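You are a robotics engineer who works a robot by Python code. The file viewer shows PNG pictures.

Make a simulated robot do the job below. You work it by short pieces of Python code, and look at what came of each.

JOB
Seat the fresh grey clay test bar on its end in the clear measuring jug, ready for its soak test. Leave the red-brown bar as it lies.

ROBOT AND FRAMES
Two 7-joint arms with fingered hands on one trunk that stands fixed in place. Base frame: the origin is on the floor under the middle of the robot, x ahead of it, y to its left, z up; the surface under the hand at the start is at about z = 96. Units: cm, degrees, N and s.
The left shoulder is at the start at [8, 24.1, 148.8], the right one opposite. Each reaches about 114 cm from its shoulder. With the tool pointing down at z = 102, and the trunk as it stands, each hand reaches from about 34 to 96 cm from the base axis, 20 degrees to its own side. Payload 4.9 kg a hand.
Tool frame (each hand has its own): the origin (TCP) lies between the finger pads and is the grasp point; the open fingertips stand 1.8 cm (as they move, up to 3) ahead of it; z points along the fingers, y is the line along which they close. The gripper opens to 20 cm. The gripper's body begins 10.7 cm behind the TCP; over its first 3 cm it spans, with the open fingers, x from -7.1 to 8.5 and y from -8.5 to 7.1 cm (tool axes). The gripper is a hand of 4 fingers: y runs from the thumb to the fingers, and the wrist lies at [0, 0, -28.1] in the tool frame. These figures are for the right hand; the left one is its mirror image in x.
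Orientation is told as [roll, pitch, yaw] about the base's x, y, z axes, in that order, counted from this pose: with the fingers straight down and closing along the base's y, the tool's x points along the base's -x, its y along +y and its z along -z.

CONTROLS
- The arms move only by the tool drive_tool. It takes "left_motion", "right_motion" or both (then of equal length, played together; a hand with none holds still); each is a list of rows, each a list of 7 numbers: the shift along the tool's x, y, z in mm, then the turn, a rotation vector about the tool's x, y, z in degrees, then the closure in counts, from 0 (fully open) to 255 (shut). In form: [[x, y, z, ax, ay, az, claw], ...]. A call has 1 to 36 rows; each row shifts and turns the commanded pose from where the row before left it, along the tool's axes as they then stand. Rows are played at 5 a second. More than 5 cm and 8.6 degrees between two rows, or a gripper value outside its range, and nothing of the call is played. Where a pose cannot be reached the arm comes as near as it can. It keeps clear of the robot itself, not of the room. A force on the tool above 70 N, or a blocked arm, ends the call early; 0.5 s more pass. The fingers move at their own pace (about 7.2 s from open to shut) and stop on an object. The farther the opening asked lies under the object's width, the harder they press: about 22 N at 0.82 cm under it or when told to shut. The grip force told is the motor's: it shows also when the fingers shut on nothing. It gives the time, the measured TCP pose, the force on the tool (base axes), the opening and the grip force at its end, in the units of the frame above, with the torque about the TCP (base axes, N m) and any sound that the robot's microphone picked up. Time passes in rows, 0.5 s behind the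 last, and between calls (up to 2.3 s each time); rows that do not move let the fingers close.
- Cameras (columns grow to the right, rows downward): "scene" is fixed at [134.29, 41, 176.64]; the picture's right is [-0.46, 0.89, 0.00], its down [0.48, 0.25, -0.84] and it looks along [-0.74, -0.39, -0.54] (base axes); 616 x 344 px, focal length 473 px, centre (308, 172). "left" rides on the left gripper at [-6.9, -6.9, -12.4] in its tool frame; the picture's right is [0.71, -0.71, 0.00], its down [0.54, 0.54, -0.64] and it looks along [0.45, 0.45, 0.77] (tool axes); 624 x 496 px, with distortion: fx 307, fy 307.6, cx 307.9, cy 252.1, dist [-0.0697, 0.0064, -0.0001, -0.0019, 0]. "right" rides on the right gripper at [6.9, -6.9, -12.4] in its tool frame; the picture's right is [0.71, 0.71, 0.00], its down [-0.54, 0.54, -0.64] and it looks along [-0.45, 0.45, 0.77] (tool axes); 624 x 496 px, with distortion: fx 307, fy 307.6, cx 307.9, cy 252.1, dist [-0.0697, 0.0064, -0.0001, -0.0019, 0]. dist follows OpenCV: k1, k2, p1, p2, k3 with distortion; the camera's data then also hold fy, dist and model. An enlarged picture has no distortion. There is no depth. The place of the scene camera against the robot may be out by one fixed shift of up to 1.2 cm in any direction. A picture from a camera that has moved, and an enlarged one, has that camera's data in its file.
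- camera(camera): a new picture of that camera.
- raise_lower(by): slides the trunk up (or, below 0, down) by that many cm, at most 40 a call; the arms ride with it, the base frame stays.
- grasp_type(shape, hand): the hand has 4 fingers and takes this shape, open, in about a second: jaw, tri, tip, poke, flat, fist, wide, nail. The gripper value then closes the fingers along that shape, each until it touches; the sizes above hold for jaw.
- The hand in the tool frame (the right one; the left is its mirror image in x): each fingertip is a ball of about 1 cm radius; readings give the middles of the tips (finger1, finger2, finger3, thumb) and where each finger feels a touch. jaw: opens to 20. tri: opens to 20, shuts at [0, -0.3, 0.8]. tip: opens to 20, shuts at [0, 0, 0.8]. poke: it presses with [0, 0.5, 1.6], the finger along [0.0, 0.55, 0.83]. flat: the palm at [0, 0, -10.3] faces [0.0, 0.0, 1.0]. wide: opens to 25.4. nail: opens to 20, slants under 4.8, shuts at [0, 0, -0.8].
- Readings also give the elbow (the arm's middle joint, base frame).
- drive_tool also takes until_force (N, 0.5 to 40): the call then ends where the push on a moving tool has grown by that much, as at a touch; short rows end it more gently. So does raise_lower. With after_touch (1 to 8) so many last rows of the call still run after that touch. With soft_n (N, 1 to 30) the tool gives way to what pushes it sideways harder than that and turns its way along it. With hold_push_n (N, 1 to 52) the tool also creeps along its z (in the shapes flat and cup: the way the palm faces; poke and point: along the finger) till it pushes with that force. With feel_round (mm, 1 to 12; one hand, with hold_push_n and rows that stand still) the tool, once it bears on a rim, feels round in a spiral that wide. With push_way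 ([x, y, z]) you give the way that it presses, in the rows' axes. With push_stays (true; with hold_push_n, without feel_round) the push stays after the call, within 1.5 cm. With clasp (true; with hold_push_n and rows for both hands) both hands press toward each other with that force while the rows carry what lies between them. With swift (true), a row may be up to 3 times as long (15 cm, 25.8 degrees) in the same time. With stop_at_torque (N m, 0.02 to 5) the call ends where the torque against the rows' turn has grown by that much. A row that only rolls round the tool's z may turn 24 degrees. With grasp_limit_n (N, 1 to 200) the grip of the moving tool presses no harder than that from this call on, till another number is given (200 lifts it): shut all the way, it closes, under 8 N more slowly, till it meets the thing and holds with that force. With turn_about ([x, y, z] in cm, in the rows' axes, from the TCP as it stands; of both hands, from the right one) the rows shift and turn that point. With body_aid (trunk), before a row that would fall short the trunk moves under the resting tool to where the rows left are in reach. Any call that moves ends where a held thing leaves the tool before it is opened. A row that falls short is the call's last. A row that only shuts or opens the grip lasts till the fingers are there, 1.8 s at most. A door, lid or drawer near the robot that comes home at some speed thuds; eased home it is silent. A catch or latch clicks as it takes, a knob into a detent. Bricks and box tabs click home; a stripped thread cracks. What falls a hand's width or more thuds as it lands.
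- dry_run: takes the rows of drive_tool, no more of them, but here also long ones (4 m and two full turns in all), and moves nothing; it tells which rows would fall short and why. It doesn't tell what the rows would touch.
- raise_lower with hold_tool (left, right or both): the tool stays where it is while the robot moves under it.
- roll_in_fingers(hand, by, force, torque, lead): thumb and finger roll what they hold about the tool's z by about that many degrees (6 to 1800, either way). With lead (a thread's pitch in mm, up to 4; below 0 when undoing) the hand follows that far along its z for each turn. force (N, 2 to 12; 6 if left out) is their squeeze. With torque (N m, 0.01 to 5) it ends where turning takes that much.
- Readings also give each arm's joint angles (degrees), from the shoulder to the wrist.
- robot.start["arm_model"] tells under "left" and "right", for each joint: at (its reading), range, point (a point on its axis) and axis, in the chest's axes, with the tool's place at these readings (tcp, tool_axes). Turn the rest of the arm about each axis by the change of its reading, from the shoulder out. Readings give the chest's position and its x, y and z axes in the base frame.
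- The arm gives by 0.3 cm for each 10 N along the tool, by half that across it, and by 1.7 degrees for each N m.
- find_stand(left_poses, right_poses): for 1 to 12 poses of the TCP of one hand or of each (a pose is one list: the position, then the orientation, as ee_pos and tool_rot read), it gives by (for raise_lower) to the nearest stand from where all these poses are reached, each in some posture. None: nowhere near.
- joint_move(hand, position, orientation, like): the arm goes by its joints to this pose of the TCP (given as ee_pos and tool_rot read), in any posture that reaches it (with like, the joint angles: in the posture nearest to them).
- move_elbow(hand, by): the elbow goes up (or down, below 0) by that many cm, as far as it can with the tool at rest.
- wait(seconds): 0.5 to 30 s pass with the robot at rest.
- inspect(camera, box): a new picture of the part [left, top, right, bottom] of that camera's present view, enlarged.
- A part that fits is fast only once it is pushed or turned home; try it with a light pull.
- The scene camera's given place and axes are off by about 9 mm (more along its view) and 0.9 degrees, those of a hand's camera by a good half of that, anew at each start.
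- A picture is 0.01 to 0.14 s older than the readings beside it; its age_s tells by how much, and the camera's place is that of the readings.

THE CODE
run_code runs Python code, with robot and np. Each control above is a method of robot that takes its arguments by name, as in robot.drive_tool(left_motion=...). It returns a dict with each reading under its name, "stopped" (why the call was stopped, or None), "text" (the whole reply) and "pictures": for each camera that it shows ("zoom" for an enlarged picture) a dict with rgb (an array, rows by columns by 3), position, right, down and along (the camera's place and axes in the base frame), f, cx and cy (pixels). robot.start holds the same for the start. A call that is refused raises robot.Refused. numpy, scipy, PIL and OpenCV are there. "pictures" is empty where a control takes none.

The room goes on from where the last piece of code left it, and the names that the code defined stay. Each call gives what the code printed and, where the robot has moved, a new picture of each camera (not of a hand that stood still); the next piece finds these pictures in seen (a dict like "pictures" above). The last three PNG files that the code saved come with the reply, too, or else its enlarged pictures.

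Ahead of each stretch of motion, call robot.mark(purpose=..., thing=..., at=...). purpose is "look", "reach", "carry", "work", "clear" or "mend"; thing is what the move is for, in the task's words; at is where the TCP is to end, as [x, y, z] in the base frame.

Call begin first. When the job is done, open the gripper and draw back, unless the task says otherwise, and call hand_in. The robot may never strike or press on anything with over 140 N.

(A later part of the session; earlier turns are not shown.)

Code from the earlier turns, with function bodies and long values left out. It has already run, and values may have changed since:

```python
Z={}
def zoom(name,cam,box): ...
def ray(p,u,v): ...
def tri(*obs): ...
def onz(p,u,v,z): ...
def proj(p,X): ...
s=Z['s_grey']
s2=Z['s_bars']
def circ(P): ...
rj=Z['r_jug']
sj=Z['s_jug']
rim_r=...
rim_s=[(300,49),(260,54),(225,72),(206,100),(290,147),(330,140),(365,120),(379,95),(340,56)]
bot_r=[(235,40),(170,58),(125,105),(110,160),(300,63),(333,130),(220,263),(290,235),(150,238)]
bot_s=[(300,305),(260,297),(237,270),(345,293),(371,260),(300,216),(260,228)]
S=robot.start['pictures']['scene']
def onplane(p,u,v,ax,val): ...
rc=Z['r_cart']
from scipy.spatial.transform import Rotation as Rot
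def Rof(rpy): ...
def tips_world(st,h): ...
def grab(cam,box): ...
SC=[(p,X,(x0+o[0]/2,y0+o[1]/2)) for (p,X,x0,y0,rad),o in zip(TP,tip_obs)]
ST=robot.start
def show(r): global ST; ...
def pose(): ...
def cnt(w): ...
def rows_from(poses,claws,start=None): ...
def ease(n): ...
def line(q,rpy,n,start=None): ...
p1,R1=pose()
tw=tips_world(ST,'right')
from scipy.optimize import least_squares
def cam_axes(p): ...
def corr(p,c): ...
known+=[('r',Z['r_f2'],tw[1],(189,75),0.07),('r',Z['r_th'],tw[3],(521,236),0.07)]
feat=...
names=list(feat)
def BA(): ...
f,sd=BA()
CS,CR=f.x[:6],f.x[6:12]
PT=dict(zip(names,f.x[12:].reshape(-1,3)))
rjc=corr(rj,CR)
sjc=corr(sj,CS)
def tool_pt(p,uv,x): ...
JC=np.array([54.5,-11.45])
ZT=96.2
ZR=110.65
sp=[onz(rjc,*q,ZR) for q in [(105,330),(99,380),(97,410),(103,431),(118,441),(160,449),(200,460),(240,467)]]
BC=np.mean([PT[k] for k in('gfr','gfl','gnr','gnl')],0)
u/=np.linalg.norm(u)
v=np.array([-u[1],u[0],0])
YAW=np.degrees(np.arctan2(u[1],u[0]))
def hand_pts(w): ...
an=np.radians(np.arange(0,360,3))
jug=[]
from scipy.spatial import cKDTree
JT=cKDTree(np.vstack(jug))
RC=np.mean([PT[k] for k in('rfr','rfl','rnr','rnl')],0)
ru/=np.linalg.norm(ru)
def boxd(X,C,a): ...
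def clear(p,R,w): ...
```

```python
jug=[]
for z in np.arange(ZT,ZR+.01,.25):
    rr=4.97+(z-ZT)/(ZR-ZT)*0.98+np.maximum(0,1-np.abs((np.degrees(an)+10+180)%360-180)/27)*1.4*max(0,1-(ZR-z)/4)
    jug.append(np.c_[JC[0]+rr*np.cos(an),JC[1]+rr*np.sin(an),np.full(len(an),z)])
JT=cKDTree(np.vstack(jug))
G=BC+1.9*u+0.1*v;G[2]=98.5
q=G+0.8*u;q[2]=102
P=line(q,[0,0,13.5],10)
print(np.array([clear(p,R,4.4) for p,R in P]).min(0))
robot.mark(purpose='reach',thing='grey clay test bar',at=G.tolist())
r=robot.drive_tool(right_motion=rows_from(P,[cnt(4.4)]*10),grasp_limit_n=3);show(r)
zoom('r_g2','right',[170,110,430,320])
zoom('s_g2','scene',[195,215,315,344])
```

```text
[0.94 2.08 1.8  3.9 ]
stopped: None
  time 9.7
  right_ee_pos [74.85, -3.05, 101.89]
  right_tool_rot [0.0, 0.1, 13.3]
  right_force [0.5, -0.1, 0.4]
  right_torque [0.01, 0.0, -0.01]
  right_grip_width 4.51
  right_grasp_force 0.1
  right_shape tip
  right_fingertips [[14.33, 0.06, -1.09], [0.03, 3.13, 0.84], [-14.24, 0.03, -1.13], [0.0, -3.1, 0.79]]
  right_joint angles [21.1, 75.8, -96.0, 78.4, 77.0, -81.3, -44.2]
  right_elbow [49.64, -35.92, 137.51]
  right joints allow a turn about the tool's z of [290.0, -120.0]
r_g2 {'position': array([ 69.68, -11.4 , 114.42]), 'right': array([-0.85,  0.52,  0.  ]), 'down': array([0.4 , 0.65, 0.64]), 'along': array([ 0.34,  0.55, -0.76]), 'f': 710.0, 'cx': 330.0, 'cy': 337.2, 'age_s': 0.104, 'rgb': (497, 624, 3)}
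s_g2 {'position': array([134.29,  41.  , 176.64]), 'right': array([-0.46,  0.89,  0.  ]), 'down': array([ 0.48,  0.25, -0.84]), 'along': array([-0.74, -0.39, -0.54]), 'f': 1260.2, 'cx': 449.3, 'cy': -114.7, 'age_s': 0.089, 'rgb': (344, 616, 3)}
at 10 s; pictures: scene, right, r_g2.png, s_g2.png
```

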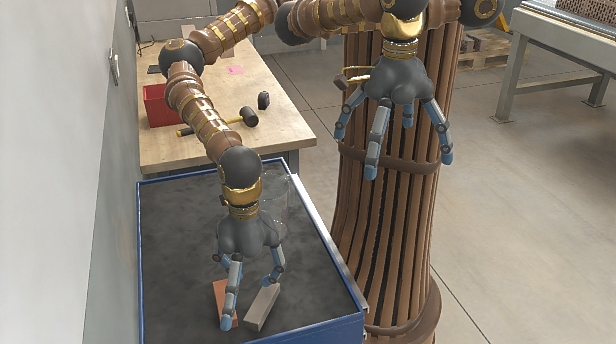

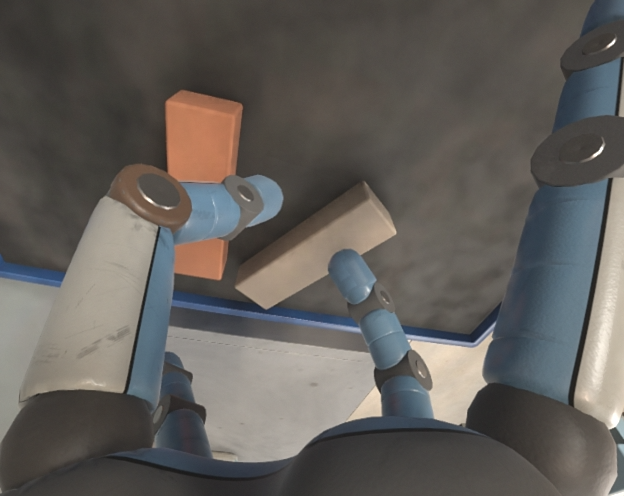

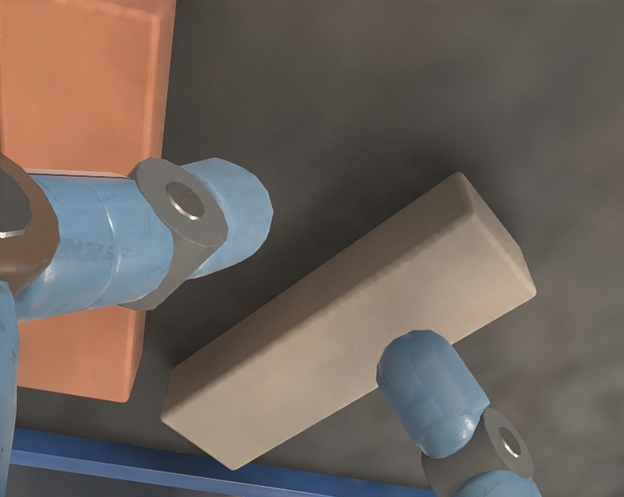

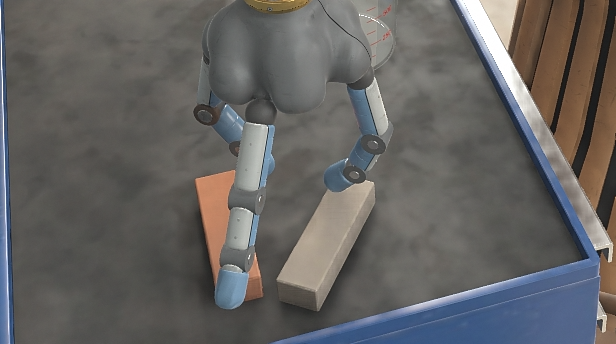

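```python
g2=Z['r_g2']
new={'gfr':(161,418),'gfl':(234,471),'gnr':(471,208),'gnl':(538,293),'gfr_b':(171,369),'gnr_b':(460,170),'rfl':(127,404)}
for k,uv in new.items():
    print(k,proj(corr(g2,CR),PT[k]),uv);feat[k].append(('r',g2,uv))
tw2=tips_world(ST,'right')
print(proj(corr(g2,CR),tw2),proj(corr(Z['s_g2'],CS),tw2))
known+=[('s',Z['s_g2'],tw2[1],(337,179),0.1),('s',Z['s_g2'],tw2[2],(229,294),0.1)]
f,sd=BA();CS,CR=f.x[:6],f.x[6:12];PT=dict(zip(names,f.x[12:].reshape(-1,3)))
print(CS,CR,np.sqrt(np.mean(f.fun**2)))
for n in names: print(n,PT[n])
BC=np.mean([PT[k] for k in('gfr','gfl','gnr','gnl')],0);u=(PT['gfr']+PT['gfl']-PT['gnr']-PT['gnl']);u[2]=0;u/=np.linalg.norm(u);v=np.array([-u[1],u[0],0])
print(BC,np.degrees(np.arctan2(u[1],u[0])))
rjc=corr(rj,CR);sjc=corr(sj,CS)
for z in (96,96.5): print('bot',z,circ([onz(rjc,*q,z) for q in bot_r]),circ([onz(sjc,*q,z) for q in bot_s]))
for z in (110.5,110.75,111): print('rim',z,circ([onz(rjc,*q,z) for q in rim_r]),circ([onz(sjc,*q,z) for q in rim_s]))
```

```text
gfr [197.13 268.58] (161, 418)
gfl [291.21 337.82] (234, 471)
gnr [573.02 -95.57] (471, 208)
gnl [661.53  33.12] (538, 293)
gfr_b [206.92 223.67] (171, 369)
gnr_b [ 545.91 -116.04] (460, 170)
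rfl [128.92 407.21] (127, 404)
[[1159.07 -262.33]
 [ 416.01  365.15]
 [  -4.79  600.85]
 [ 227.26  214.65]] [[352.01  44.29]
 [335.15 179.4 ]
 [229.18 295.17]
 [263.02 166.01]]
[ 3.37  1.52  0.97  0.57 -1.45  0.83] [-0.09 -1.51  3.13 -5.1  -0.28 -4.9 ] 7.1702901562126105
gfr [ 79.69  -2.7  101.69]
gfl [ 78.97   0.15 101.61]
gnr [ 70.14  -5.81 102.08]
gnl [ 69.4   -3.01 101.68]
gfr_b [79.94 -2.6  99.79]
gnr_b [ 70.42  -5.84 100.3 ]
rnr [ 79.27  -9.87 101.76]
rnl [ 76.89  -7.87 101.67]
rnr_b [ 79.14  -9.81 100.14]
rnl_b [ 76.83  -7.99 100.26]
rfr [ 87.64  -1.42 102.5 ]
rfl [ 84.07   0.08 100.62]
cart [70.2  20.49 98.77]
[ 74.55  -2.84 101.77] 18.126112811050966
bot 96 (array([ 58.93, -10.08]), np.float64(4.82), np.float64(0.14)) (array([ 53.96, -12.63]), np.float64(4.98), np.float64(0.08))
bot 96.5 (array([ 58.81, -10.31]), np.float64(4.77), np.float64(0.14)) (array([ 54.46, -12.27]), np.float64(4.95), np.float64(0.08))
rim 110.5 (array([ 57.2 , -10.75]), np.float64(5.7), np.float64(0.17)) (array([ 54.3 , -12.14]), np.float64(5.87), np.float64(0.08))
rim 110.75 (array([ 57.12, -10.92]), np.float64(5.65), np.float64(0.17)) (array([ 54.6 , -11.92]), np.float64(5.85), np.float64(0.08))
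rim 111 (array([ 57.04, -11.08]), np.float64(5.61), np.float64(0.17)) (array([ 54.9 , -11.71]), np.float64(5.82), np.float64(0.08))
at 10 s; pictures: none, as the robot has not moved
```

```python
for k in new:
    if k!='rfl': feat[k].pop()
sg=zoom('s_grey2','scene',[228,277,298,337])
zoom('s_jug2','scene',[215,160,325,255])
zoom('r_g3','right',[170,110,430,320])
f,sd=BA();CS,CR=f.x[:6],f.x[6:12];PT=dict(zip(names,f.x[12:].reshape(-1,3)))
print(CS,CR,np.sqrt(np.mean(f.fun**2)))
for n in names: print(n,PT[n])
for k,uv in new.items():
    X=onz(corr(g2,CR),*uv,PT[k][2]);print(k,X,X-PT[k],proj(corr(sg,CS),X))
print(ST['text'])
```

```text
s_grey2 {'position': array([134.29,  41.  , 176.64]), 'right': array([-0.46,  0.89,  0.  ]), 'down': array([ 0.48,  0.25, -0.84]), 'along': array([-0.74, -0.39, -0.54]), 'f': 2709.4, 'cx': 566.0, 'cy': -602.0, 'age_s': 0.089, 'rgb': (344, 616, 3)}
s_jug2 {'position': array([134.29,  41.  , 176.64]), 'right': array([-0.46,  0.89,  0.  ]), 'down': array([ 0.48,  0.25, -0.84]), 'along': array([-0.74, -0.39, -0.54]), 'f': 1711.2, 'cx': 445.6, 'cy': 43.5, 'age_s': 0.089, 'rgb': (344, 616, 3)}
r_g3 {'position': array([ 69.68, -11.4 , 114.42]), 'right': array([-0.85,  0.52,  0.  ]), 'down': array([0.4 , 0.65, 0.64]), 'along': array([ 0.34,  0.55, -0.76]), 'f': 710.0, 'cx': 330.0, 'cy': 337.2, 'age_s': 0.104, 'rgb': (497, 624, 3)}
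[ 1.41  0.44 -0.7  -0.01 -0.18  0.56] [-0.17 -0.1  -0.12  0.13  0.54 -0.25] 0.5264536752108722
gfr [78.35 -4.15 98.58]
gfl [77.49 -0.84 98.64]
gnr [66.91 -7.11 98.56]
gnl [66.07 -3.81 98.57]
gfr_b [78.38 -4.16 96.26]
gnr_b [66.87 -7.12 96.25]
rnr [ 77.55 -11.94  98.55]
rnl [75.05 -9.53 98.54]
rnr_b [ 77.54 -11.96  96.24]
rnl_b [75.08 -9.6  96.32]
rfr [85.84 -3.57 98.71]
rfl [83.41 -1.14 98.62]
cart [68.7  20.88 96.99]
gfr [82.94 -0.1  98.58] [4.59 4.05 0.  ] [193.33 239.51]
gfl [82.45  3.22 98.64] [4.96 4.05 0.  ] [278.58 262.8 ]
gnr [71.28 -1.96 98.56] [4.37 5.15 0.  ] [320.96  10.85]
gnl [70.78  1.48 98.57] [4.71 5.29 0.  ] [402.77  31.6 ]
gfr_b [82.99 -0.14 96.26] [4.61 4.03 0.  ] [197.15 283.09]
gnr_b [71.28 -1.82 96.25] [4.41 5.3  0.  ] [327.31  53.5 ]
rfl [83.4  -1.18 98.62] [-0.01 -0.04  0.  ] [160.85 237.13]
time: 9.7
left_ee_pos: [55.38, 19.45, 131.11]
left_tool_rot: [0.0, 0.1, 0.0]
left_force: [0.3, -0.2, -0.4]
left_torque: [-0.02, -0.01, 0.02]
left_grip_width: 19.99
left_grasp_force: 0.0
left_shape: jaw
left_fingertips: [[-11.04, 0.02, 0.85], [0.09, 10.98, 0.7], [10.99, -0.04, 0.83], [0.04, -10.96, 0.81]]
left_joint angles: [-60.9, 83.8, 70.7, 123.4, -95.4, -109.4, 27.6]
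left_elbow: [32.72, -12.97, 145.02]
right_ee_pos: [74.85, -3.05, 101.89]
right_tool_rot: [0.0, 0.1, 13.3]
right_force: [0.5, -0.1, 0.4]
right_torque: [0.01, 0.0, -0.01]
right_grip_width: 4.51
right_grasp_force: 0.1
right_shape: tip
right_fingertips: [[14.33, 0.06, -1.09], [0.03, 3.13, 0.84], [-14.24, 0.03, -1.13], [0.0, -3.1, 0.79]]
right_joint angles: [21.1, 75.8, -96.0, 78.4, 77.0, -81.3, -44.2]
right_elbow: [49.64, -35.92, 137.51]
right joints allow a turn about the tool's z of: [290.0, -120.0]
trunk travel left (down, up): [-50.5, 33.5]
chest position: [0.8, -0.15, 148.73]
chest axes: [[1.0, 0.0, -0.0049], [0.0, 1.0, 0.0011], [0.0049, -0.0011, 1.0]]
at 10 s; pictures: s_grey2.png, s_jug2.png, r_g3.png
```

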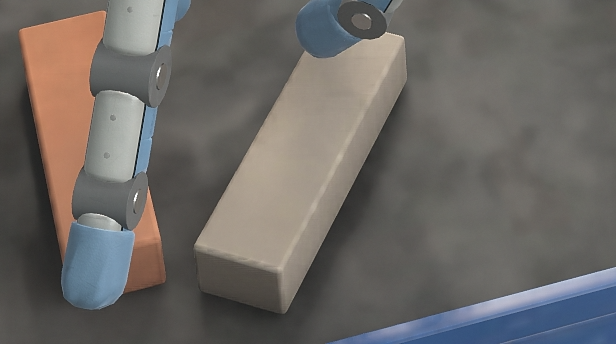

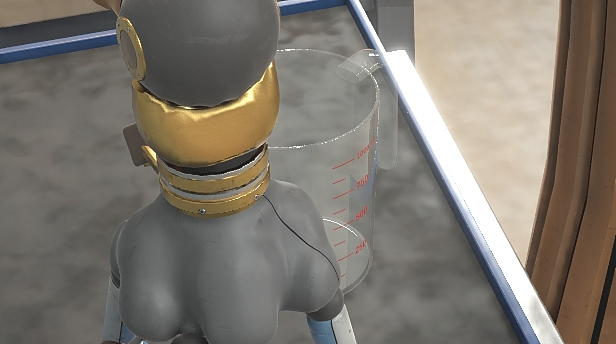

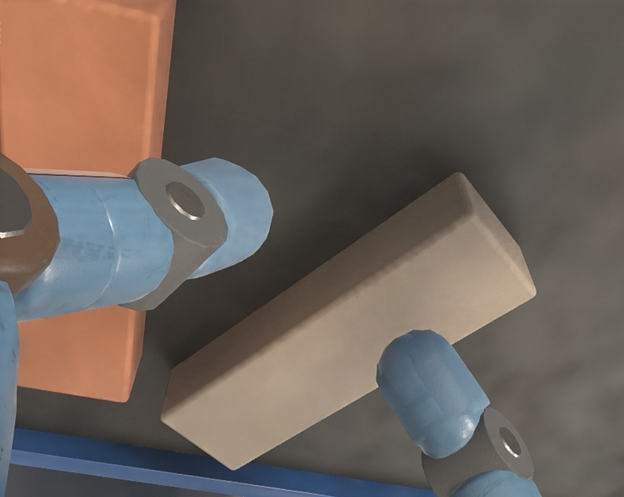

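```python
NP={k:onz(corr(g2,CR),*new[k],98.6) for k in('gfr','gfl','gnr','gnl')}
BC=np.mean(list(NP.values()),0);u=(NP['gfr']+NP['gfl']-NP['gnr']-NP['gnl']);u[2]=0;u/=np.linalg.norm(u);v=np.array([-u[1],u[0],0])
YAW=np.degrees(np.arctan2(u[1],u[0]));print(BC,YAW)
G=BC-4.4*u;G[2]=98.45
def bez(pts,rpy,n,rot_end=1.0,rot_start=0.0,start=None):
    p,R=start if start is not None else pose();Q=Rof(rpy);rv=Rot.from_matrix(R.T@Q).as_rotvec();out=[]
    for s_ in ease(n):
        c=[p]+[np.array(a,float) for a in pts]
        while len(c)>1: c=[a+(b-a)*s_ for a,b in zip(c,c[1:])]
        out.append((c[0],R@Rot.from_rotvec(rv*np.clip((s_-rot_start)/(rot_end-rot_start),0,1)).as_matrix()))
    return out
top=G.copy();top[2]=102.3
P=bez([top,top,top-[0,0,1],G],[0,0,YAW],12,rot_end=0.6)
for p,R in P: print(p,clear(p,R,5.0))
assert np.array([clear(p,R,5.0) for p,R in P]).min()>0.25
robot.mark(purpose='reach',thing='grey clay test bar',at=G.tolist())
r=robot.drive_tool(right_motion=rows_from(P,[cnt(5.0)]*12),until_force=4);show(r)
zoom('r_g4','right',[150,130,430,380])
zoom('s_g4','scene',[205,225,325,344])
```

```text
[76.87  0.65 98.6 ] 8.918072628688517
[ 74.67  -2.82 101.92] [1.57 2.06 1.42 3.82]
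[ 74.23  -2.25 102.  ] [1.7  2.61 1.5  3.9 ]
[ 73.7   -1.56 102.08] [1.97 3.34 1.58 3.98]
[ 73.22  -0.94 102.11] [2.35 4.02 1.71 4.01]
[ 72.87  -0.49 102.03] [2.75 4.5  1.81 3.93]
[ 72.66  -0.22 101.78] [3.1  4.73 1.74 3.68]
[ 72.57  -0.09 101.34] [3.37 4.73 1.47 3.24]
[ 72.53  -0.04 100.72] [3.44 4.54 1.08 2.62]
[72.52 -0.03 99.97] [3.5  4.24 0.74 1.87]
[72.52 -0.03 99.23] [3.55 3.92 0.65 1.13]
[72.52 -0.03 98.67] [3.59 3.67 0.65 0.57]
[72.52 -0.03 98.45] [3.6  3.58 0.65 0.35]
stopped: None
  time 13.0
  right_ee_pos [72.51, 0.1, 98.47]
  right_tool_rot [0.2, -0.4, 9.2]
  right_force [0.5, 0.1, -0.5]
  right_torque [-0.02, 0.0, 0.01]
  right_grip_width 5.19
  right_grasp_force 0.1
  right_shape tip
  right_fingertips [[14.33, 0.06, -1.09], [0.01, 3.49, 0.82], [-14.24, 0.03, -1.13], [0.03, -3.39, 0.76]]
  right_joint angles [19.0, 73.1, -97.4, 79.1, 74.1, -79.5, -36.4]
  right_elbow [49.95, -34.01, 135.11]
  right joints allow a turn about the tool's z of [240.0, -130.0]
r_g4 {'position': array([ 66.76,  -8.06, 110.84]), 'right': array([-0.81,  0.59, -0.  ]), 'down': array([0.44, 0.62, 0.65]), 'along': array([ 0.38,  0.52, -0.76]), 'f': 593.8, 'cx': 347.6, 'cy': 242.2, 'age_s': 0.088, 'rgb': (497, 624, 3)}
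s_g4 {'position': array([134.29,  41.  , 176.64]), 'right': array([-0.46,  0.89,  0.  ]), 'down': array([ 0.48,  0.25, -0.84]), 'along': array([-0.74, -0.39, -0.54]), 'f': 1366.1, 'cx': 432.3, 'cy': -153.2, 'age_s': 0.106, 'rgb': (344, 616, 3)}
at 13 s; pictures: scene, right, r_g4.png, s_g4.png
```

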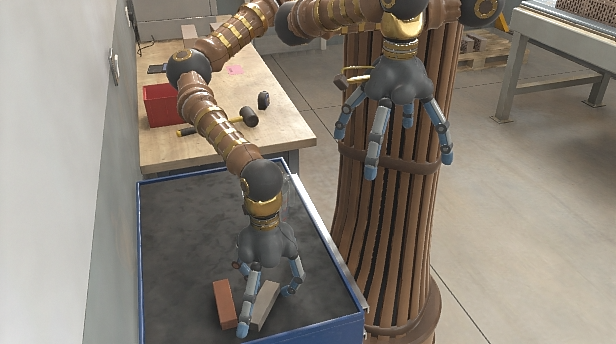

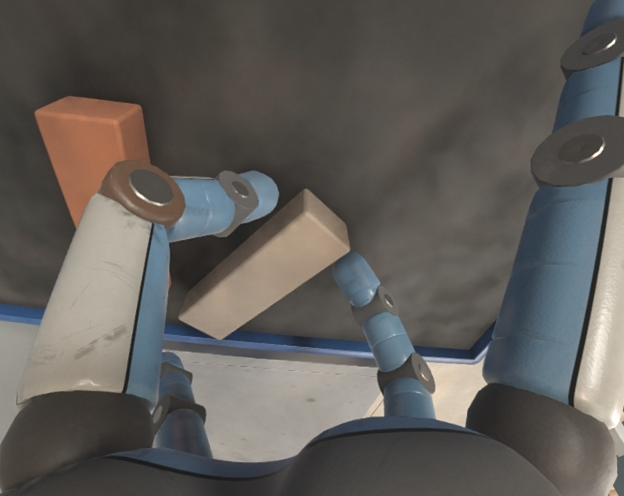

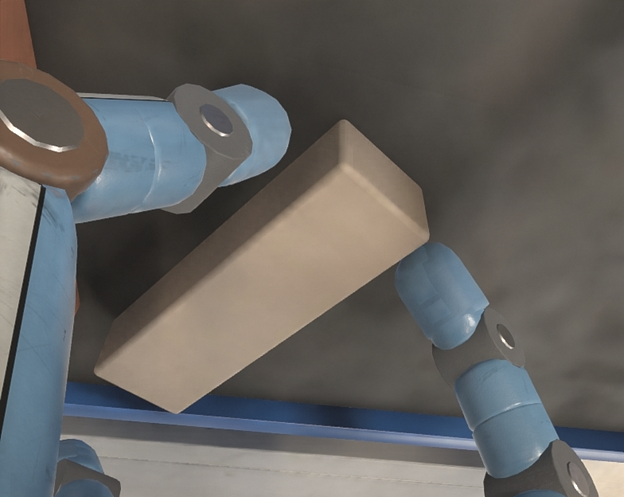

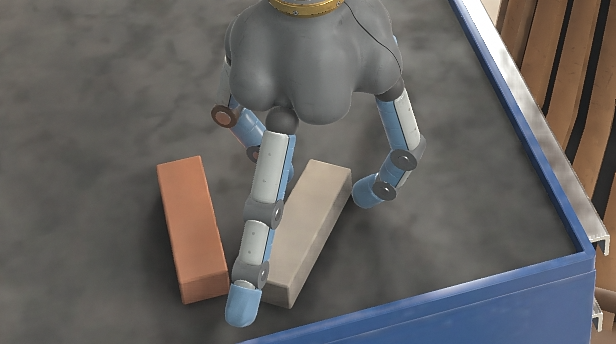

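```python
g4=corr(Z['r_g4'],CR)
o4={'gfr':(93,372),'gfl':(177,415),'gnr':(340,163),'gnl':(431,237)}
err=[onz(g4,*uv,98.6)-NP[k] for k,uv in o4.items()];print(err)
print('bottom',tri((g4,344,118),(corr(g2,CR),460,170)),'top',tri((g4,340,163),(corr(g2,CR),471,208)))
assert np.abs(err).max()<0.5
robot.mark(purpose='reach',thing='grey clay test bar',at=G.tolist())
r=robot.drive_tool(right_motion=[[0,0,0,0,0,0,255]]*3,grasp_limit_n=3);show(r)
print(r['text'])
zoom('r_g5','right',[150,130,430,380])
```

```text
[array([0.02, 0.03, 0.  ]), array([0.  , 0.03, 0.  ]), array([0.21, 0.01, 0.  ]), array([ 0.09, -0.1 ,  0.  ])]
bottom (array([71.23, -2.18, 96.93]), [np.float64(0.01), np.float64(0.01)]) top (array([71.23, -2.33, 99.24]), [np.float64(0.03), np.float64(0.03)])
stopped: None
  time 15.1
  right_ee_pos [72.51, 0.12, 98.51]
  right_tool_rot [0.2, -0.4, 9.2]
  right_force [0.2, 0.8, -0.2]
  right_mean force [0.05, 0.19, 0.07]
  right_torque [0.01, -0.02, 0.01]
  right_grip_width 3.22
  right_grasp_force 2.6
  right_shape tip
  right_fingertips [[13.52, -0.03, -0.36], [-0.03, 2.7, 0.81], [-13.23, 0.02, -0.31], [-0.06, -2.4, 0.79]]
  right_touch [None, [-0.03, 1.95, 0.75], None, [0.01, -1.66, 0.81]]
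  right_joint angles [19.0, 73.2, -97.4, 79.2, 74.1, -79.4, -36.3]
  right_elbow [49.95, -34.01, 135.11]
  right joints allow a turn about the tool's z of [240.0, -130.0]
time: 15.1
left_ee_pos: [55.39, 19.46, 131.1]
left_tool_rot: [0.0, 0.1, 0.0]
left_force: [-0.6, 0.2, 0.1]
left_mean force: [0.05, 0.01, -0.01]
left_torque: [0.01, -0.01, 0.01]
left_grip_width: 19.99
left_grasp_force: 0.0
left_shape: jaw
left_fingertips: [[-11.04, 0.02, 0.85], [0.09, 10.98, 0.7], [10.99, -0.04, 0.83], [0.04, -10.96, 0.81]]
left_joint angles: [-60.9, 83.8, 70.7, 123.4, -95.4, -109.4, 27.6]
left_elbow: [32.72, -12.97, 145.02]
right_ee_pos: [72.51, 0.12, 98.51]
right_tool_rot: [0.2, -0.4, 9.2]
right_force: [0.2, 0.8, -0.2]
right_mean force: [0.05, 0.19, 0.07]
right_torque: [0.01, -0.02, 0.01]
right_grip_width: 3.22
right_grasp_force: 2.6
right_shape: tip
right_fingertips: [[13.52, -0.03, -0.36], [-0.03, 2.7, 0.81], [-13.23, 0.02, -0.31], [-0.06, -2.4, 0.79]]
right_touch: [-, [-0.03, 1.95, 0.75], -, [0.01, -1.66, 0.81]]
right_joint angles: [19.0, 73.2, -97.4, 79.2, 74.1, -79.4, -36.3]
right_elbow: [49.95, -34.01, 135.11]
right joints allow a turn about the tool's z of: [240.0, -130.0]
trunk travel left (down, up): [-50.5, 33.5]
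chest position: [0.8, -0.12, 148.73]
chest axes: [[1.0, 0.0, -0.005], [0.0, 1.0, 0.001], [0.005, -0.001, 1.0]]
r_g5 {'position': array([ 66.75,  -8.05, 110.88]), 'right': array([-0.81,  0.59, -0.  ]), 'down': array([0.44, 0.62, 0.65]), 'along': array([ 0.38,  0.52, -0.76]), 'f': 593.8, 'cx': 347.6, 'cy': 242.2, 'age_s': 0.115, 'rgb': (497, 624, 3)}
at 15 s; pictures: scene, right, r_g5.png
```

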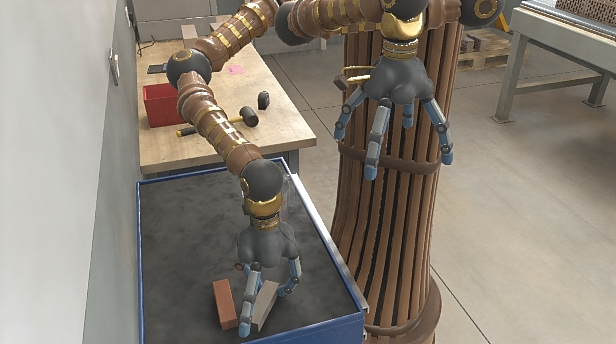

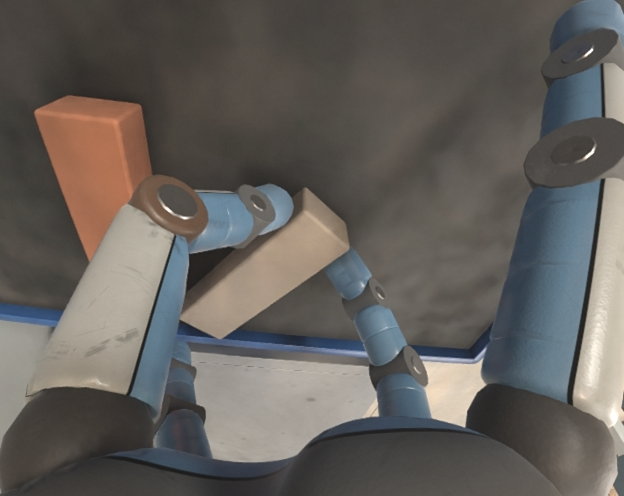

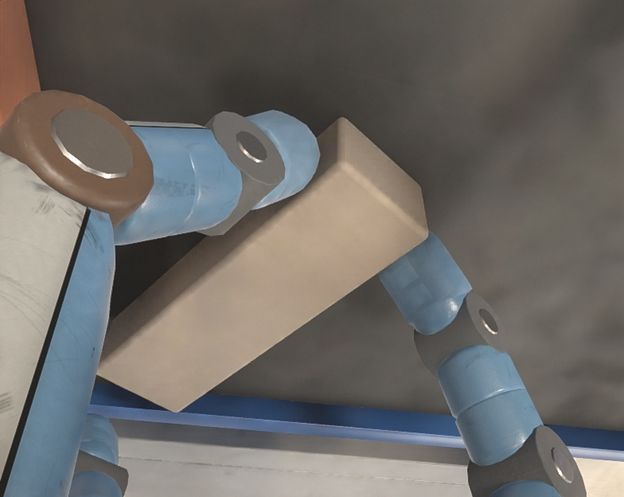

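```python
p0,_=pose()
q=p0+1.4*u+[0,0,6.0]
robot.mark(purpose='work',thing='grey clay test bar',at=(p0+3*u+[0,0,9]).tolist())
P=bez([p0+[0,0,3],q],ST['right_tool_rot'],10)
r=robot.drive_tool(right_motion=rows_from(P,[255]*10));show(r)
zoom('r_g6','right',[150,110,430,360])
zoom('s_g6','scene',[205,225,325,344])
```

```text
stopped: None
  time 17.4
  right_ee_pos [73.87, 0.19, 104.54]
  right_tool_rot [0.2, -0.4, 9.2]
  right_force [0.4, 0.8, -1.3]
  right_torque [-0.01, 0.04, 0.01]
  right_grip_width 3.2
  right_grasp_force 3.0
  right_shape tip
  right_fingertips [[13.14, 0.03, -0.31], [-0.03, 2.7, 0.81], [-13.23, 0.02, -0.31], [-0.06, -2.4, 0.79]]
  right_touch [None, [-0.05, 1.9, 0.77], None, [0.02, -1.59, 0.81]]
  right_joint angles [18.8, 77.0, -94.3, 80.1, 77.4, -83.2, -36.6]
  right_elbow [50.59, -34.31, 138.3]
  right joints allow a turn about the tool's z of [230.0, -130.0]
r_g6 {'position': array([ 68.04,  -7.7 , 117.01]), 'right': array([-0.81,  0.59, -0.  ]), 'down': array([0.45, 0.62, 0.65]), 'along': array([ 0.38,  0.52, -0.76]), 'f': 593.4, 'cx': 347.6, 'cy': 282.9, 'age_s': 0.108, 'rgb': (497, 624, 3)}
s_g6 {'position': array([134.29,  41.  , 176.64]), 'right': array([-0.46,  0.89,  0.  ]), 'down': array([ 0.48,  0.25, -0.84]), 'along': array([-0.74, -0.39, -0.54]), 'f': 1366.1, 'cx': 432.3, 'cy': -153.2, 'age_s': 0.093, 'rgb': (344, 616, 3)}
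at 17 s; pictures: scene, right, r_g6.png, s_g6.png
```

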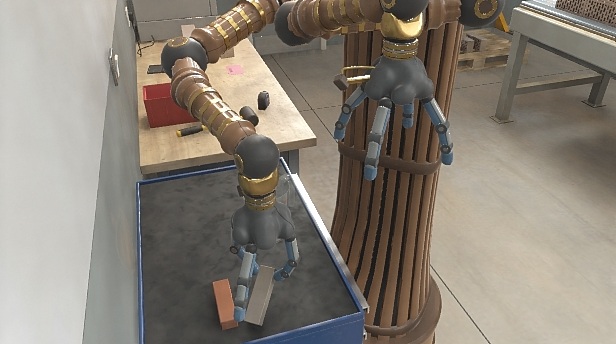

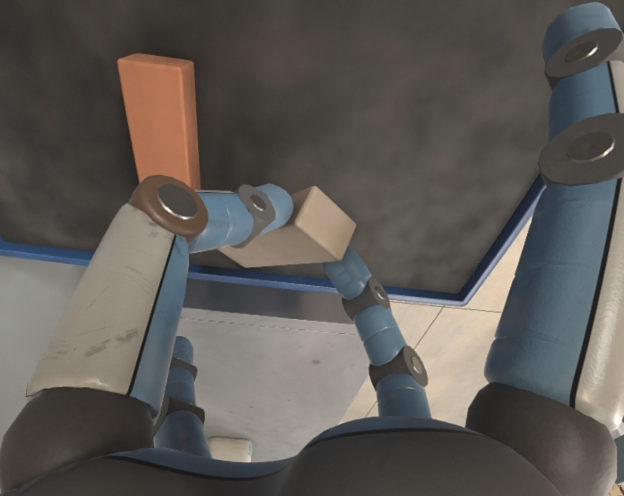

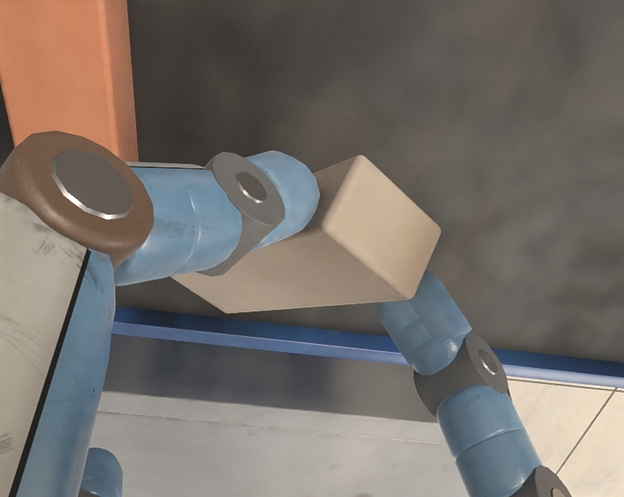

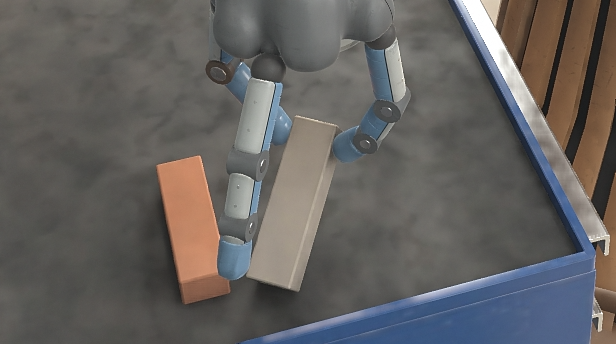

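```python
DIM=np.array([11.8,3.45,2.35])
def fitbar(obs,c0,Rb0,free=False):
    def res(x):
        Rb=Rb0@Rot.from_rotvec(x[3:6]).as_matrix();o=list(x[6:]/(0.2 if free else 0.02))
        for p,sg_,uv,w in obs:
            Y=x[:3]+Rb@(np.array(sg_)*(DIM+x[6:])/2);d=(Y-p['position'])@p['along'];o+=list((proj(p,Y)-uv)*d/p['f']/w)
        return np.array(o)
    f=least_squares(res,np.r_[c0,np.zeros(6)])
    Rb=Rb0@Rot.from_rotvec(f.x[3:6]).as_matrix()
    print('rms',np.sqrt(np.mean(f.fun**2)).round(2),'dim',DIM+f.x[6:],'c',f.x[:3],'axis',Rb[:,0].round(3).tolist(),'elev',np.degrees(np.arcsin(-Rb[2,0])).round(1),'e2',Rb[:,1].round(3).tolist())
    return f.x[:3],Rb
a=corr(Z['r_g6'],CR);b=corr(Z['s_g6'],CS)
obs=[(a,(-1,-1,1),(321,228),.05),(a,(-1,-1,-1),(361,153),.05),(a,(-1,1,-1),(443,230),.05),(a,(-1,1,1),(412,300),.05),(a,(1,1,1),(226,314),.05),
(b,(-1,-1,1),(296,116),.15),(b,(-1,1,1),(337,125),.15),(b,(1,1,1),(295,286),.15),(b,(1,-1,1),(248,274),.15)]
c,Rb=fitbar(obs,[77,0.7,101],Rot.from_euler('yz',[35,9],degrees=True).as_matrix(),True)
pin=tips_world(ST,'right')[[1,3]].mean(0);print('pinch',pin,'in bar',Rb.T@(pin-c),'edge',c+Rb@(np.array([1,0,-1])*DIM/2))
```

```text
rms 0.7 dim [11.73  3.4   2.42] c [ 77.28   0.89 100.68] axis [0.815, 0.127, -0.566] elev 34.5 e2 [-0.155, 0.988, -0.002]
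pinch [ 73.9    0.35 103.74] in bar [-4.56 -0.01  0.59] edge [81.43  1.53 96.37]
at 17 s; pictures: none, as the robot has not moved
```

```python
DIM=np.array([11.78,3.42,2.38])
a5=corr(Z['r_g5'],CR)
obs5=[(a5,(-1,-1,1),(339,162),.05),(a5,(-1,-1,-1),(343,116),.05),(a5,(-1,1,-1),(423,187),.05),(a5,(-1,1,1),(430,235),.05),(a5,(1,1,1),(176,414),.05)]
c5,Rb5=fitbar(obs5,[77,0.7,97],Rot.from_euler('yz',[0,9],degrees=True).as_matrix())
pin5=np.array([72.51,0.12,98.51])+Rof([.2,-.4,9.2])@np.array([-.045,.15,.8]);print(Rb5.T@(pin5-c5))
c6,Rb6=fitbar(obs[:5],c,Rb);print(Rb6.T@(pin-c6))
zoom('r_g7','right',[260,170,380,280])
```

```text
rms 0.64 dim [11.78  3.41  2.38] c [77.02  0.71 97.36] axis [0.987, 0.16, 0.002] elev -0.1 e2 [-0.16, 0.987, 0.011]
[-4.5   0.29  0.36]
rms 0.28 dim [11.78  3.42  2.38] c [ 77.26   0.8  100.78] axis [0.814, 0.125, -0.567] elev 34.5 e2 [-0.156, 0.988, -0.007]
[-4.47  0.06  0.51]
r_g7 {'position': array([ 68.04,  -7.7 , 117.01]), 'right': array([-0.81,  0.59, -0.  ]), 'down': array([0.45, 0.62, 0.65]), 'along': array([ 0.38,  0.52, -0.76]), 'f': 1377.0, 'cx': 256.4, 'cy': 370.8, 'age_s': 0.108, 'rgb': (497, 624, 3)}
at 17 s; pictures: r_g7.png
```

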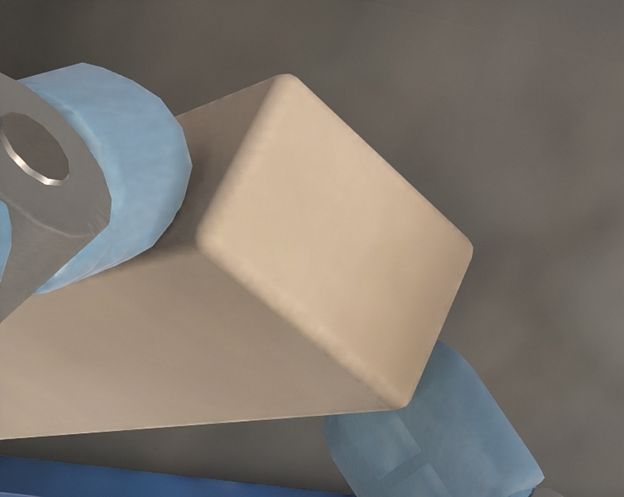

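```python
p0,_=pose()
q=p0.copy();q[2]=107.35
robot.mark(purpose='work',thing='grey clay test bar',at=q.tolist())
P=line(q,ST['right_tool_rot'],9)
r=robot.drive_tool(right_motion=rows_from(P,[255]*9));show(r)
zoom('r_g8','right',[150,70,430,320])
zoom('s_g8','scene',[215,235,305,335])
```

```text
stopped: None
  time 19.5
  right_ee_pos [73.84, 0.21, 107.25]
  right_tool_rot [0.2, -0.4, 9.2]
  right_force [0.0, -0.2, -1.6]
  right_torque [-0.02, 0.02, -0.01]
  right_grip_width 3.19
  right_grasp_force 2.9
  right_shape tip
  right_fingertips [[13.14, 0.03, -0.31], [-0.03, 2.7, 0.81], [-13.23, 0.02, -0.31], [-0.06, -2.4, 0.79]]
  right_touch [None, [0.04, 1.94, 0.83], None, [0.02, -1.64, 0.76]]
  right_joint angles [19.1, 78.4, -92.7, 81.3, 78.4, -85.2, -36.2]
  right_elbow [50.58, -34.42, 139.8]
  right joints allow a turn about the tool's z of [230.0, -130.0]
r_g8 {'position': array([ 68.16,  -7.79, 119.65]), 'right': array([-0.81,  0.59, -0.  ]), 'down': array([0.44, 0.62, 0.65]), 'along': array([ 0.38,  0.52, -0.76]), 'f': 589.3, 'cx': 347.5, 'cy': 363.7, 'age_s': 0.092, 'rgb': (497, 624, 3)}
s_g8 {'position': array([134.29,  41.  , 176.64]), 'right': array([-0.46,  0.89,  0.  ]), 'down': array([ 0.48,  0.25, -0.84]), 'along': array([-0.74, -0.39, -0.54]), 'f': 1625.6, 'cx': 473.1, 'cy': -216.7, 'age_s': 0.111, 'rgb': (344, 616, 3)}
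at 20 s; pictures: scene, right, r_g8.png, s_g8.png
```

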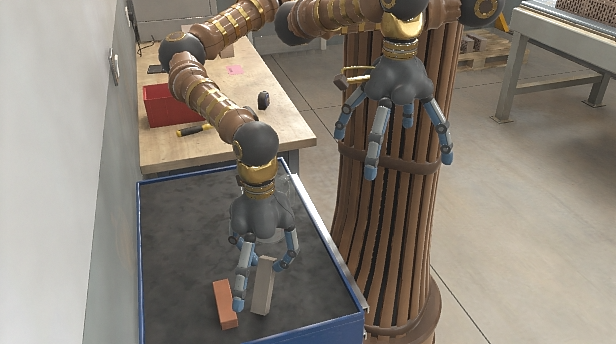

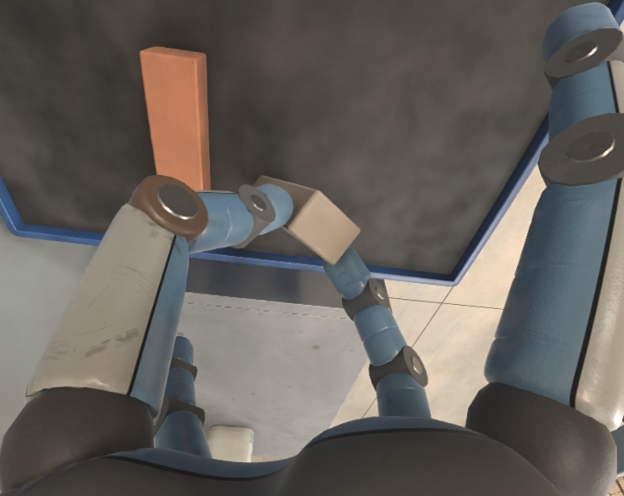

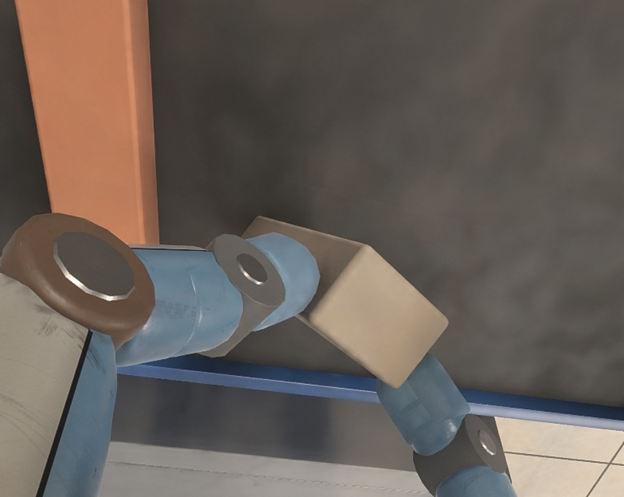

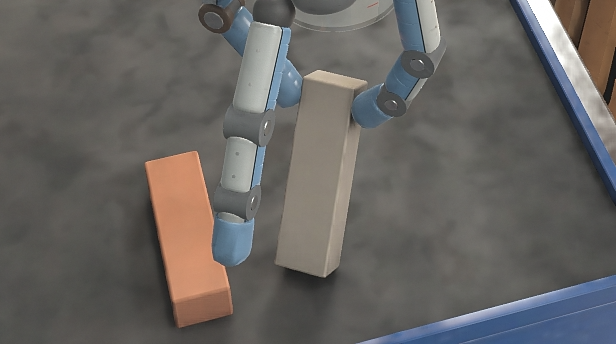

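```python
a=corr(Z['r_g8'],CR);b=corr(Z['s_g8'],CS)
obs=[(a,(-1,-1,1),(306,319),.05),(a,(-1,-1,-1),(367,244),.05),(a,(-1,1,-1),(451,322),.05),(a,(-1,1,1),(396,390),.05),(a,(1,-1,-1),(258,215),.05),
(b,(-1,-1,1),(303,78),.12),(b,(-1,1,1),(355,90),.12),(b,(-1,1,-1),(368,81),.12),(b,(-1,-1,-1),(318,69),.12),(b,(1,1,1),(325,278),.12),(b,(1,-1,1),(275,265),.12),(b,(1,1,-1),(339,266),.12)]
c,Rb=fitbar(obs,[75,0.7,102],Rot.from_euler('yz',[68,9],degrees=True).as_matrix(),True)
pin=tips_world(ST,'right')[[1,3]].mean(0);E=c+Rb@(np.array([1,0,-1])*DIM/2);print('pinch',pin,'in bar',Rb.T@(pin-c),'edge',E)
```

```text
rms 0.66 dim [11.8   3.44  2.43] c [ 75.75   0.58 101.89] axis [0.502, 0.08, -0.861] elev 59.4 e2 [-0.159, 0.987, -0.0]
pinch [ 73.87   0.37 106.45] in bar [-4.89  0.09  0.68] edge [77.7   0.89 96.22]
at 20 s; pictures: none, as the robot has not moved
```

```python
p0,Rh=pose();uu=Rb[:,0].copy();uu[2]=0;uu/=np.linalg.norm(uu)
d=pin-E;a0=np.arctan2(d@uu,d[2]);L0=np.hypot(d@uu,d[2]);a1=np.arctan2(1.9,10.35);L1=np.hypot(1.9,10.35)
P=[]
for s_ in ease(12):
    an_=a0+(a1-a0)*s_;L_=L0+(L1-L0)*s_**1.3
    P.append((p0+uu*(L_*np.sin(an_)-d@uu)+np.array([0,0,L_*np.cos(an_)-d[2]]),Rh))
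print([p for p,_ in P])
robot.mark(purpose='work',thing='grey clay test bar',at=P[-1][0].tolist())
r=robot.drive_tool(right_motion=rows_from(P,[255]*12));show(r)
zoom('r_g9','right',[190,90,430,320])
zoom('s_g9','scene',[215,240,305,340])
```

```text
[array([ 73.95,   0.23, 107.29]), array([ 74.25,   0.28, 107.38]), array([ 74.72,   0.35, 107.5 ]), array([ 75.31,   0.45, 107.62]), array([ 75.99,   0.55, 107.71]), array([ 76.7 ,   0.67, 107.74]), array([ 77.42,   0.78, 107.73]), array([ 78.09,   0.89, 107.66]), array([ 78.67,   0.98, 107.57]), array([ 79.13,   1.06, 107.47]), array([ 79.43,   1.1 , 107.4 ]), array([ 79.53,   1.12, 107.37])]
stopped: None
  time 22.1
  right_ee_pos [79.45, 1.02, 107.45]
  right_tool_rot [0.2, -0.4, 9.2]
  right_force [1.2, 0.2, 1.9]
  right_torque [0.0, 0.01, -0.03]
  right_grip_width 3.19
  right_grasp_force 3.1
  right_shape tip
  right_fingertips [[13.14, 0.03, -0.31], [-0.03, 2.7, 0.81], [-13.23, 0.02, -0.31], [-0.06, -2.4, 0.79]]
  right_touch [None, [0.01, 1.95, 0.72], None, [0.0, -1.61, 0.79]]
  right_joint angles [13.3, 79.2, -91.0, 67.7, 80.0, -84.5, -44.2]
  right_elbow [51.7, -30.0, 140.33]
  right joints allow a turn about the tool's z of [220.0, -120.0]
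r_g9 {'position': array([ 73.75,  -7.  , 119.99]), 'right': array([-0.81,  0.59, -0.  ]), 'down': array([0.45, 0.62, 0.65]), 'along': array([ 0.38,  0.52, -0.76]), 'f': 645.9, 'cx': 306.2, 'cy': 351.6, 'age_s': 0.118, 'rgb': (497, 624, 3)}
s_g9 {'position': array([134.29,  41.  , 176.64]), 'right': array([-0.46,  0.89,  0.  ]), 'down': array([ 0.48,  0.25, -0.84]), 'along': array([-0.74, -0.39, -0.54]), 'f': 1625.6, 'cx': 473.1, 'cy': -233.9, 'age_s': 0.103, 'rgb': (344, 616, 3)}
at 22 s; pictures: scene, right, r_g9.png, s_g9.png
```

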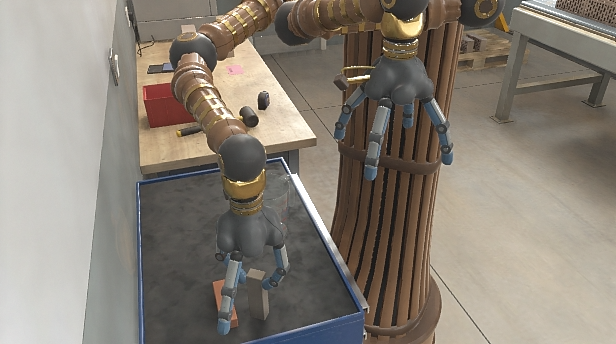

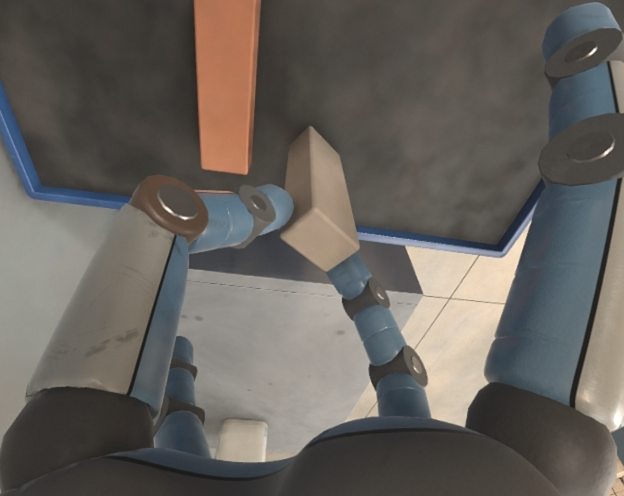

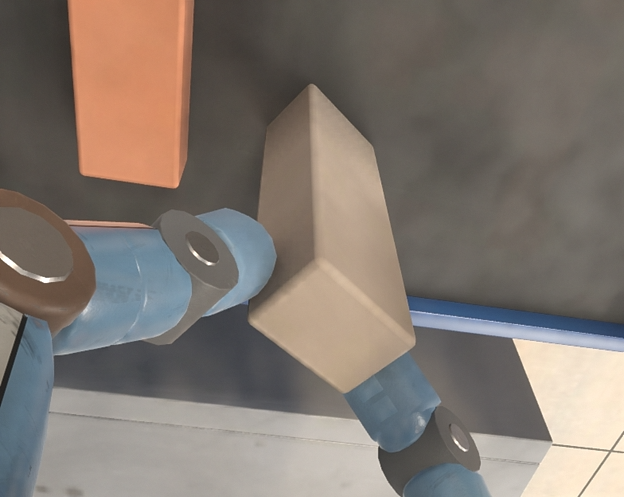

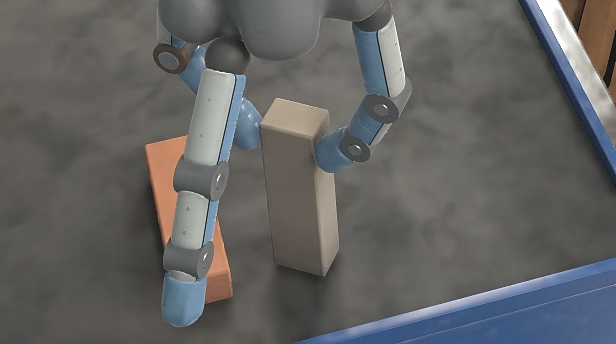

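```python
a=corr(Z['r_g9'],CR);b=corr(Z['s_g9'],CS)
obs=[(a,(-1,-1,1),(247,320),.05),(a,(-1,-1,-1),(319,260),.05),(a,(-1,1,-1),(417,344),.05),(a,(-1,1,1),(345,396),.05),(a,(1,-1,-1),(311,82),.05),(a,(1,1,-1),(374,146),.05),(a,(1,-1,1),(266,126),.05),
(b,(-1,-1,1),(260,123),.12),(b,(-1,1,1),(313,136),.12),(b,(-1,1,-1),(329,110),.12),(b,(-1,-1,-1),(276,97),.12),(b,(1,1,1),(324,277),.12),(b,(1,-1,1),(275,263),.12),(b,(1,1,-1),(339,248),.12)]
c,Rb=fitbar(obs,[79,1,102],Rot.from_euler('yz',[88,9],degrees=True).as_matrix(),True)
pin=tips_world(ST,'right')[[1,3]].mean(0);E=c+Rb@(np.array([1,0,-1])*DIM/2);print('pinch',pin,'in bar',Rb.T@(pin-c),'edge',E,'top',c-Rb[:,0]*DIM[0]/2,'bottom',c+Rb[:,0]*DIM[0]/2)
p1,R1=pose()
print('f2 distal',R1.T@(tri((a,459,437),(b,355,149))[0]-p1))
print('scene f2',[tool_pt(b,uv,x) for uv,x in [((381,109),-1.3),((355,149),-1.1)]],'th',tool_pt(b,(170,60),-1.3))
for x in (1.0,1.1,1.2): print(x,'hand f2',tool_pt(a,(459,437),x),'th',tool_pt(a,(203,248),x))
zoom('s_spout','scene',[232,172,272,212])
```

```text
rms 0.83 dim [11.89  3.41  2.33] c [ 78.8    0.97 102.12] axis [0.006, -0.002, -1.0] elev 89.6 e2 [-0.164, 0.986, -0.003]
pinch [ 79.48   1.18 106.65] in bar [-4.53  0.08  0.73] edge [77.66  0.76 96.22] top [ 78.77   0.98 108.01] bottom [78.84  0.96 96.23]
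f2 distal [ 0.22  4.75 -0.41]
scene f2 [array([-1.3 ,  6.62, -5.08]), array([-1.1 ,  4.8 , -1.26])] th [-1.3  -6.25 -5.08]
1.0 hand f2 [ 1.    4.36 -1.35] th [ 1.   -4.01 -1.98]
1.1 hand f2 [ 1.1   4.16 -1.54] th [ 1.1  -4.07 -2.16]
1.2 hand f2 [ 1.2   3.96 -1.74] th [ 1.2  -4.12 -2.34]
s_spout {'position': array([134.29,  41.  , 176.64]), 'right': array([-0.46,  0.89,  0.  ]), 'down': array([ 0.48,  0.25, -0.84]), 'along': array([-0.74, -0.39, -0.54]), 'f': 4064.1, 'cx': 789.6, 'cy': 0.0, 'age_s': 0.103, 'rgb': (344, 616, 3)}
at 22 s; pictures: s_spout.png
```

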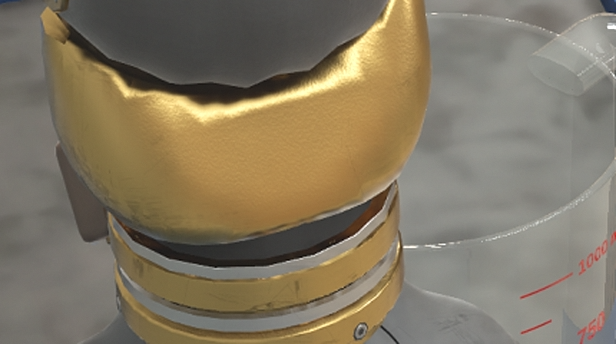

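```python
BT=np.array([78.8,0.97,108.05]);BY=9.4
G2=BT+[0,0,0.15]
p0,Rh=pose()
rv=Rot.from_matrix(Rh.T@Rof([0,0,BY-90])).as_rotvec()
P=[(p0,Rh)];n=17
for i,s_ in enumerate(ease(n)):
    t=min(1,(i+1)/7);t=t*t*(3-2*t)
    P.append((p0+(G2-p0)*t,Rh@Rot.from_rotvec(rv*s_).as_matrix()))
rows=rows_from(P,[cnt(5.8)]*(n-2)+[cnt(4.4)]*3)
print(np.array([clear(p,R,5.8)[:2] for p,R in P]).min(0))
d=robot.dry_run(right_motion=rows)['text'];print(d)
assert 'every row is in reach' in d
robot.mark(purpose='reach',thing='grey clay test bar',at=G2.tolist())
r=robot.drive_tool(right_motion=rows);show(r)
zoom('r_g10','right',[190,90,430,320])
zoom('s_g10','scene',[215,240,305,340])
```

```text
[7.81 6.96]
every row is in reach
right fingertips at the last pose, as now bent (base frame): [[76.8, 14.0, 108.4], [81.6, 1.4, 107.3], [81.0, -12.0, 108.4], [76.6, 0.6, 107.3]]
stopped: None
  time 27.2
  right_ee_pos [78.92, 1.17, 108.0]
  right_tool_rot [-0.3, -0.3, -80.6]
  right_force [0.5, -0.1, 0.1]
  right_torque [0.01, -0.02, 0.02]
  right_grip_width 4.37
  right_grasp_force 0.0
  right_shape tip
  right_fingertips [[14.57, -0.03, -1.32], [0.03, 3.04, 0.79], [-14.38, 0.01, -1.12], [-0.06, -3.13, 0.82]]
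  right_joint angles [13.3, 77.0, -86.9, 68.6, 76.5, -88.3, 45.7]
  right_elbow [51.59, -30.1, 138.76]
  right joints allow a turn about the tool's z of [130.0, -210.0]
r_g10 {'position': array([ 71.01,   6.82, 120.54]), 'right': array([ 0.58,  0.81, -0.01]), 'down': array([ 0.62, -0.44,  0.64]), 'along': array([ 0.52, -0.38, -0.76]), 'f': 645.9, 'cx': 306.2, 'cy': 351.6, 'age_s': 0.103, 'rgb': (497, 624, 3)}
s_g10 {'position': array([134.29,  41.  , 176.64]), 'right': array([-0.46,  0.89,  0.  ]), 'down': array([ 0.48,  0.25, -0.84]), 'along': array([-0.74, -0.39, -0.54]), 'f': 1625.6, 'cx': 473.1, 'cy': -233.9, 'age_s': 0.088, 'rgb': (344, 616, 3)}
at 27 s; pictures: scene, right, r_g10.png, s_g10.png
```

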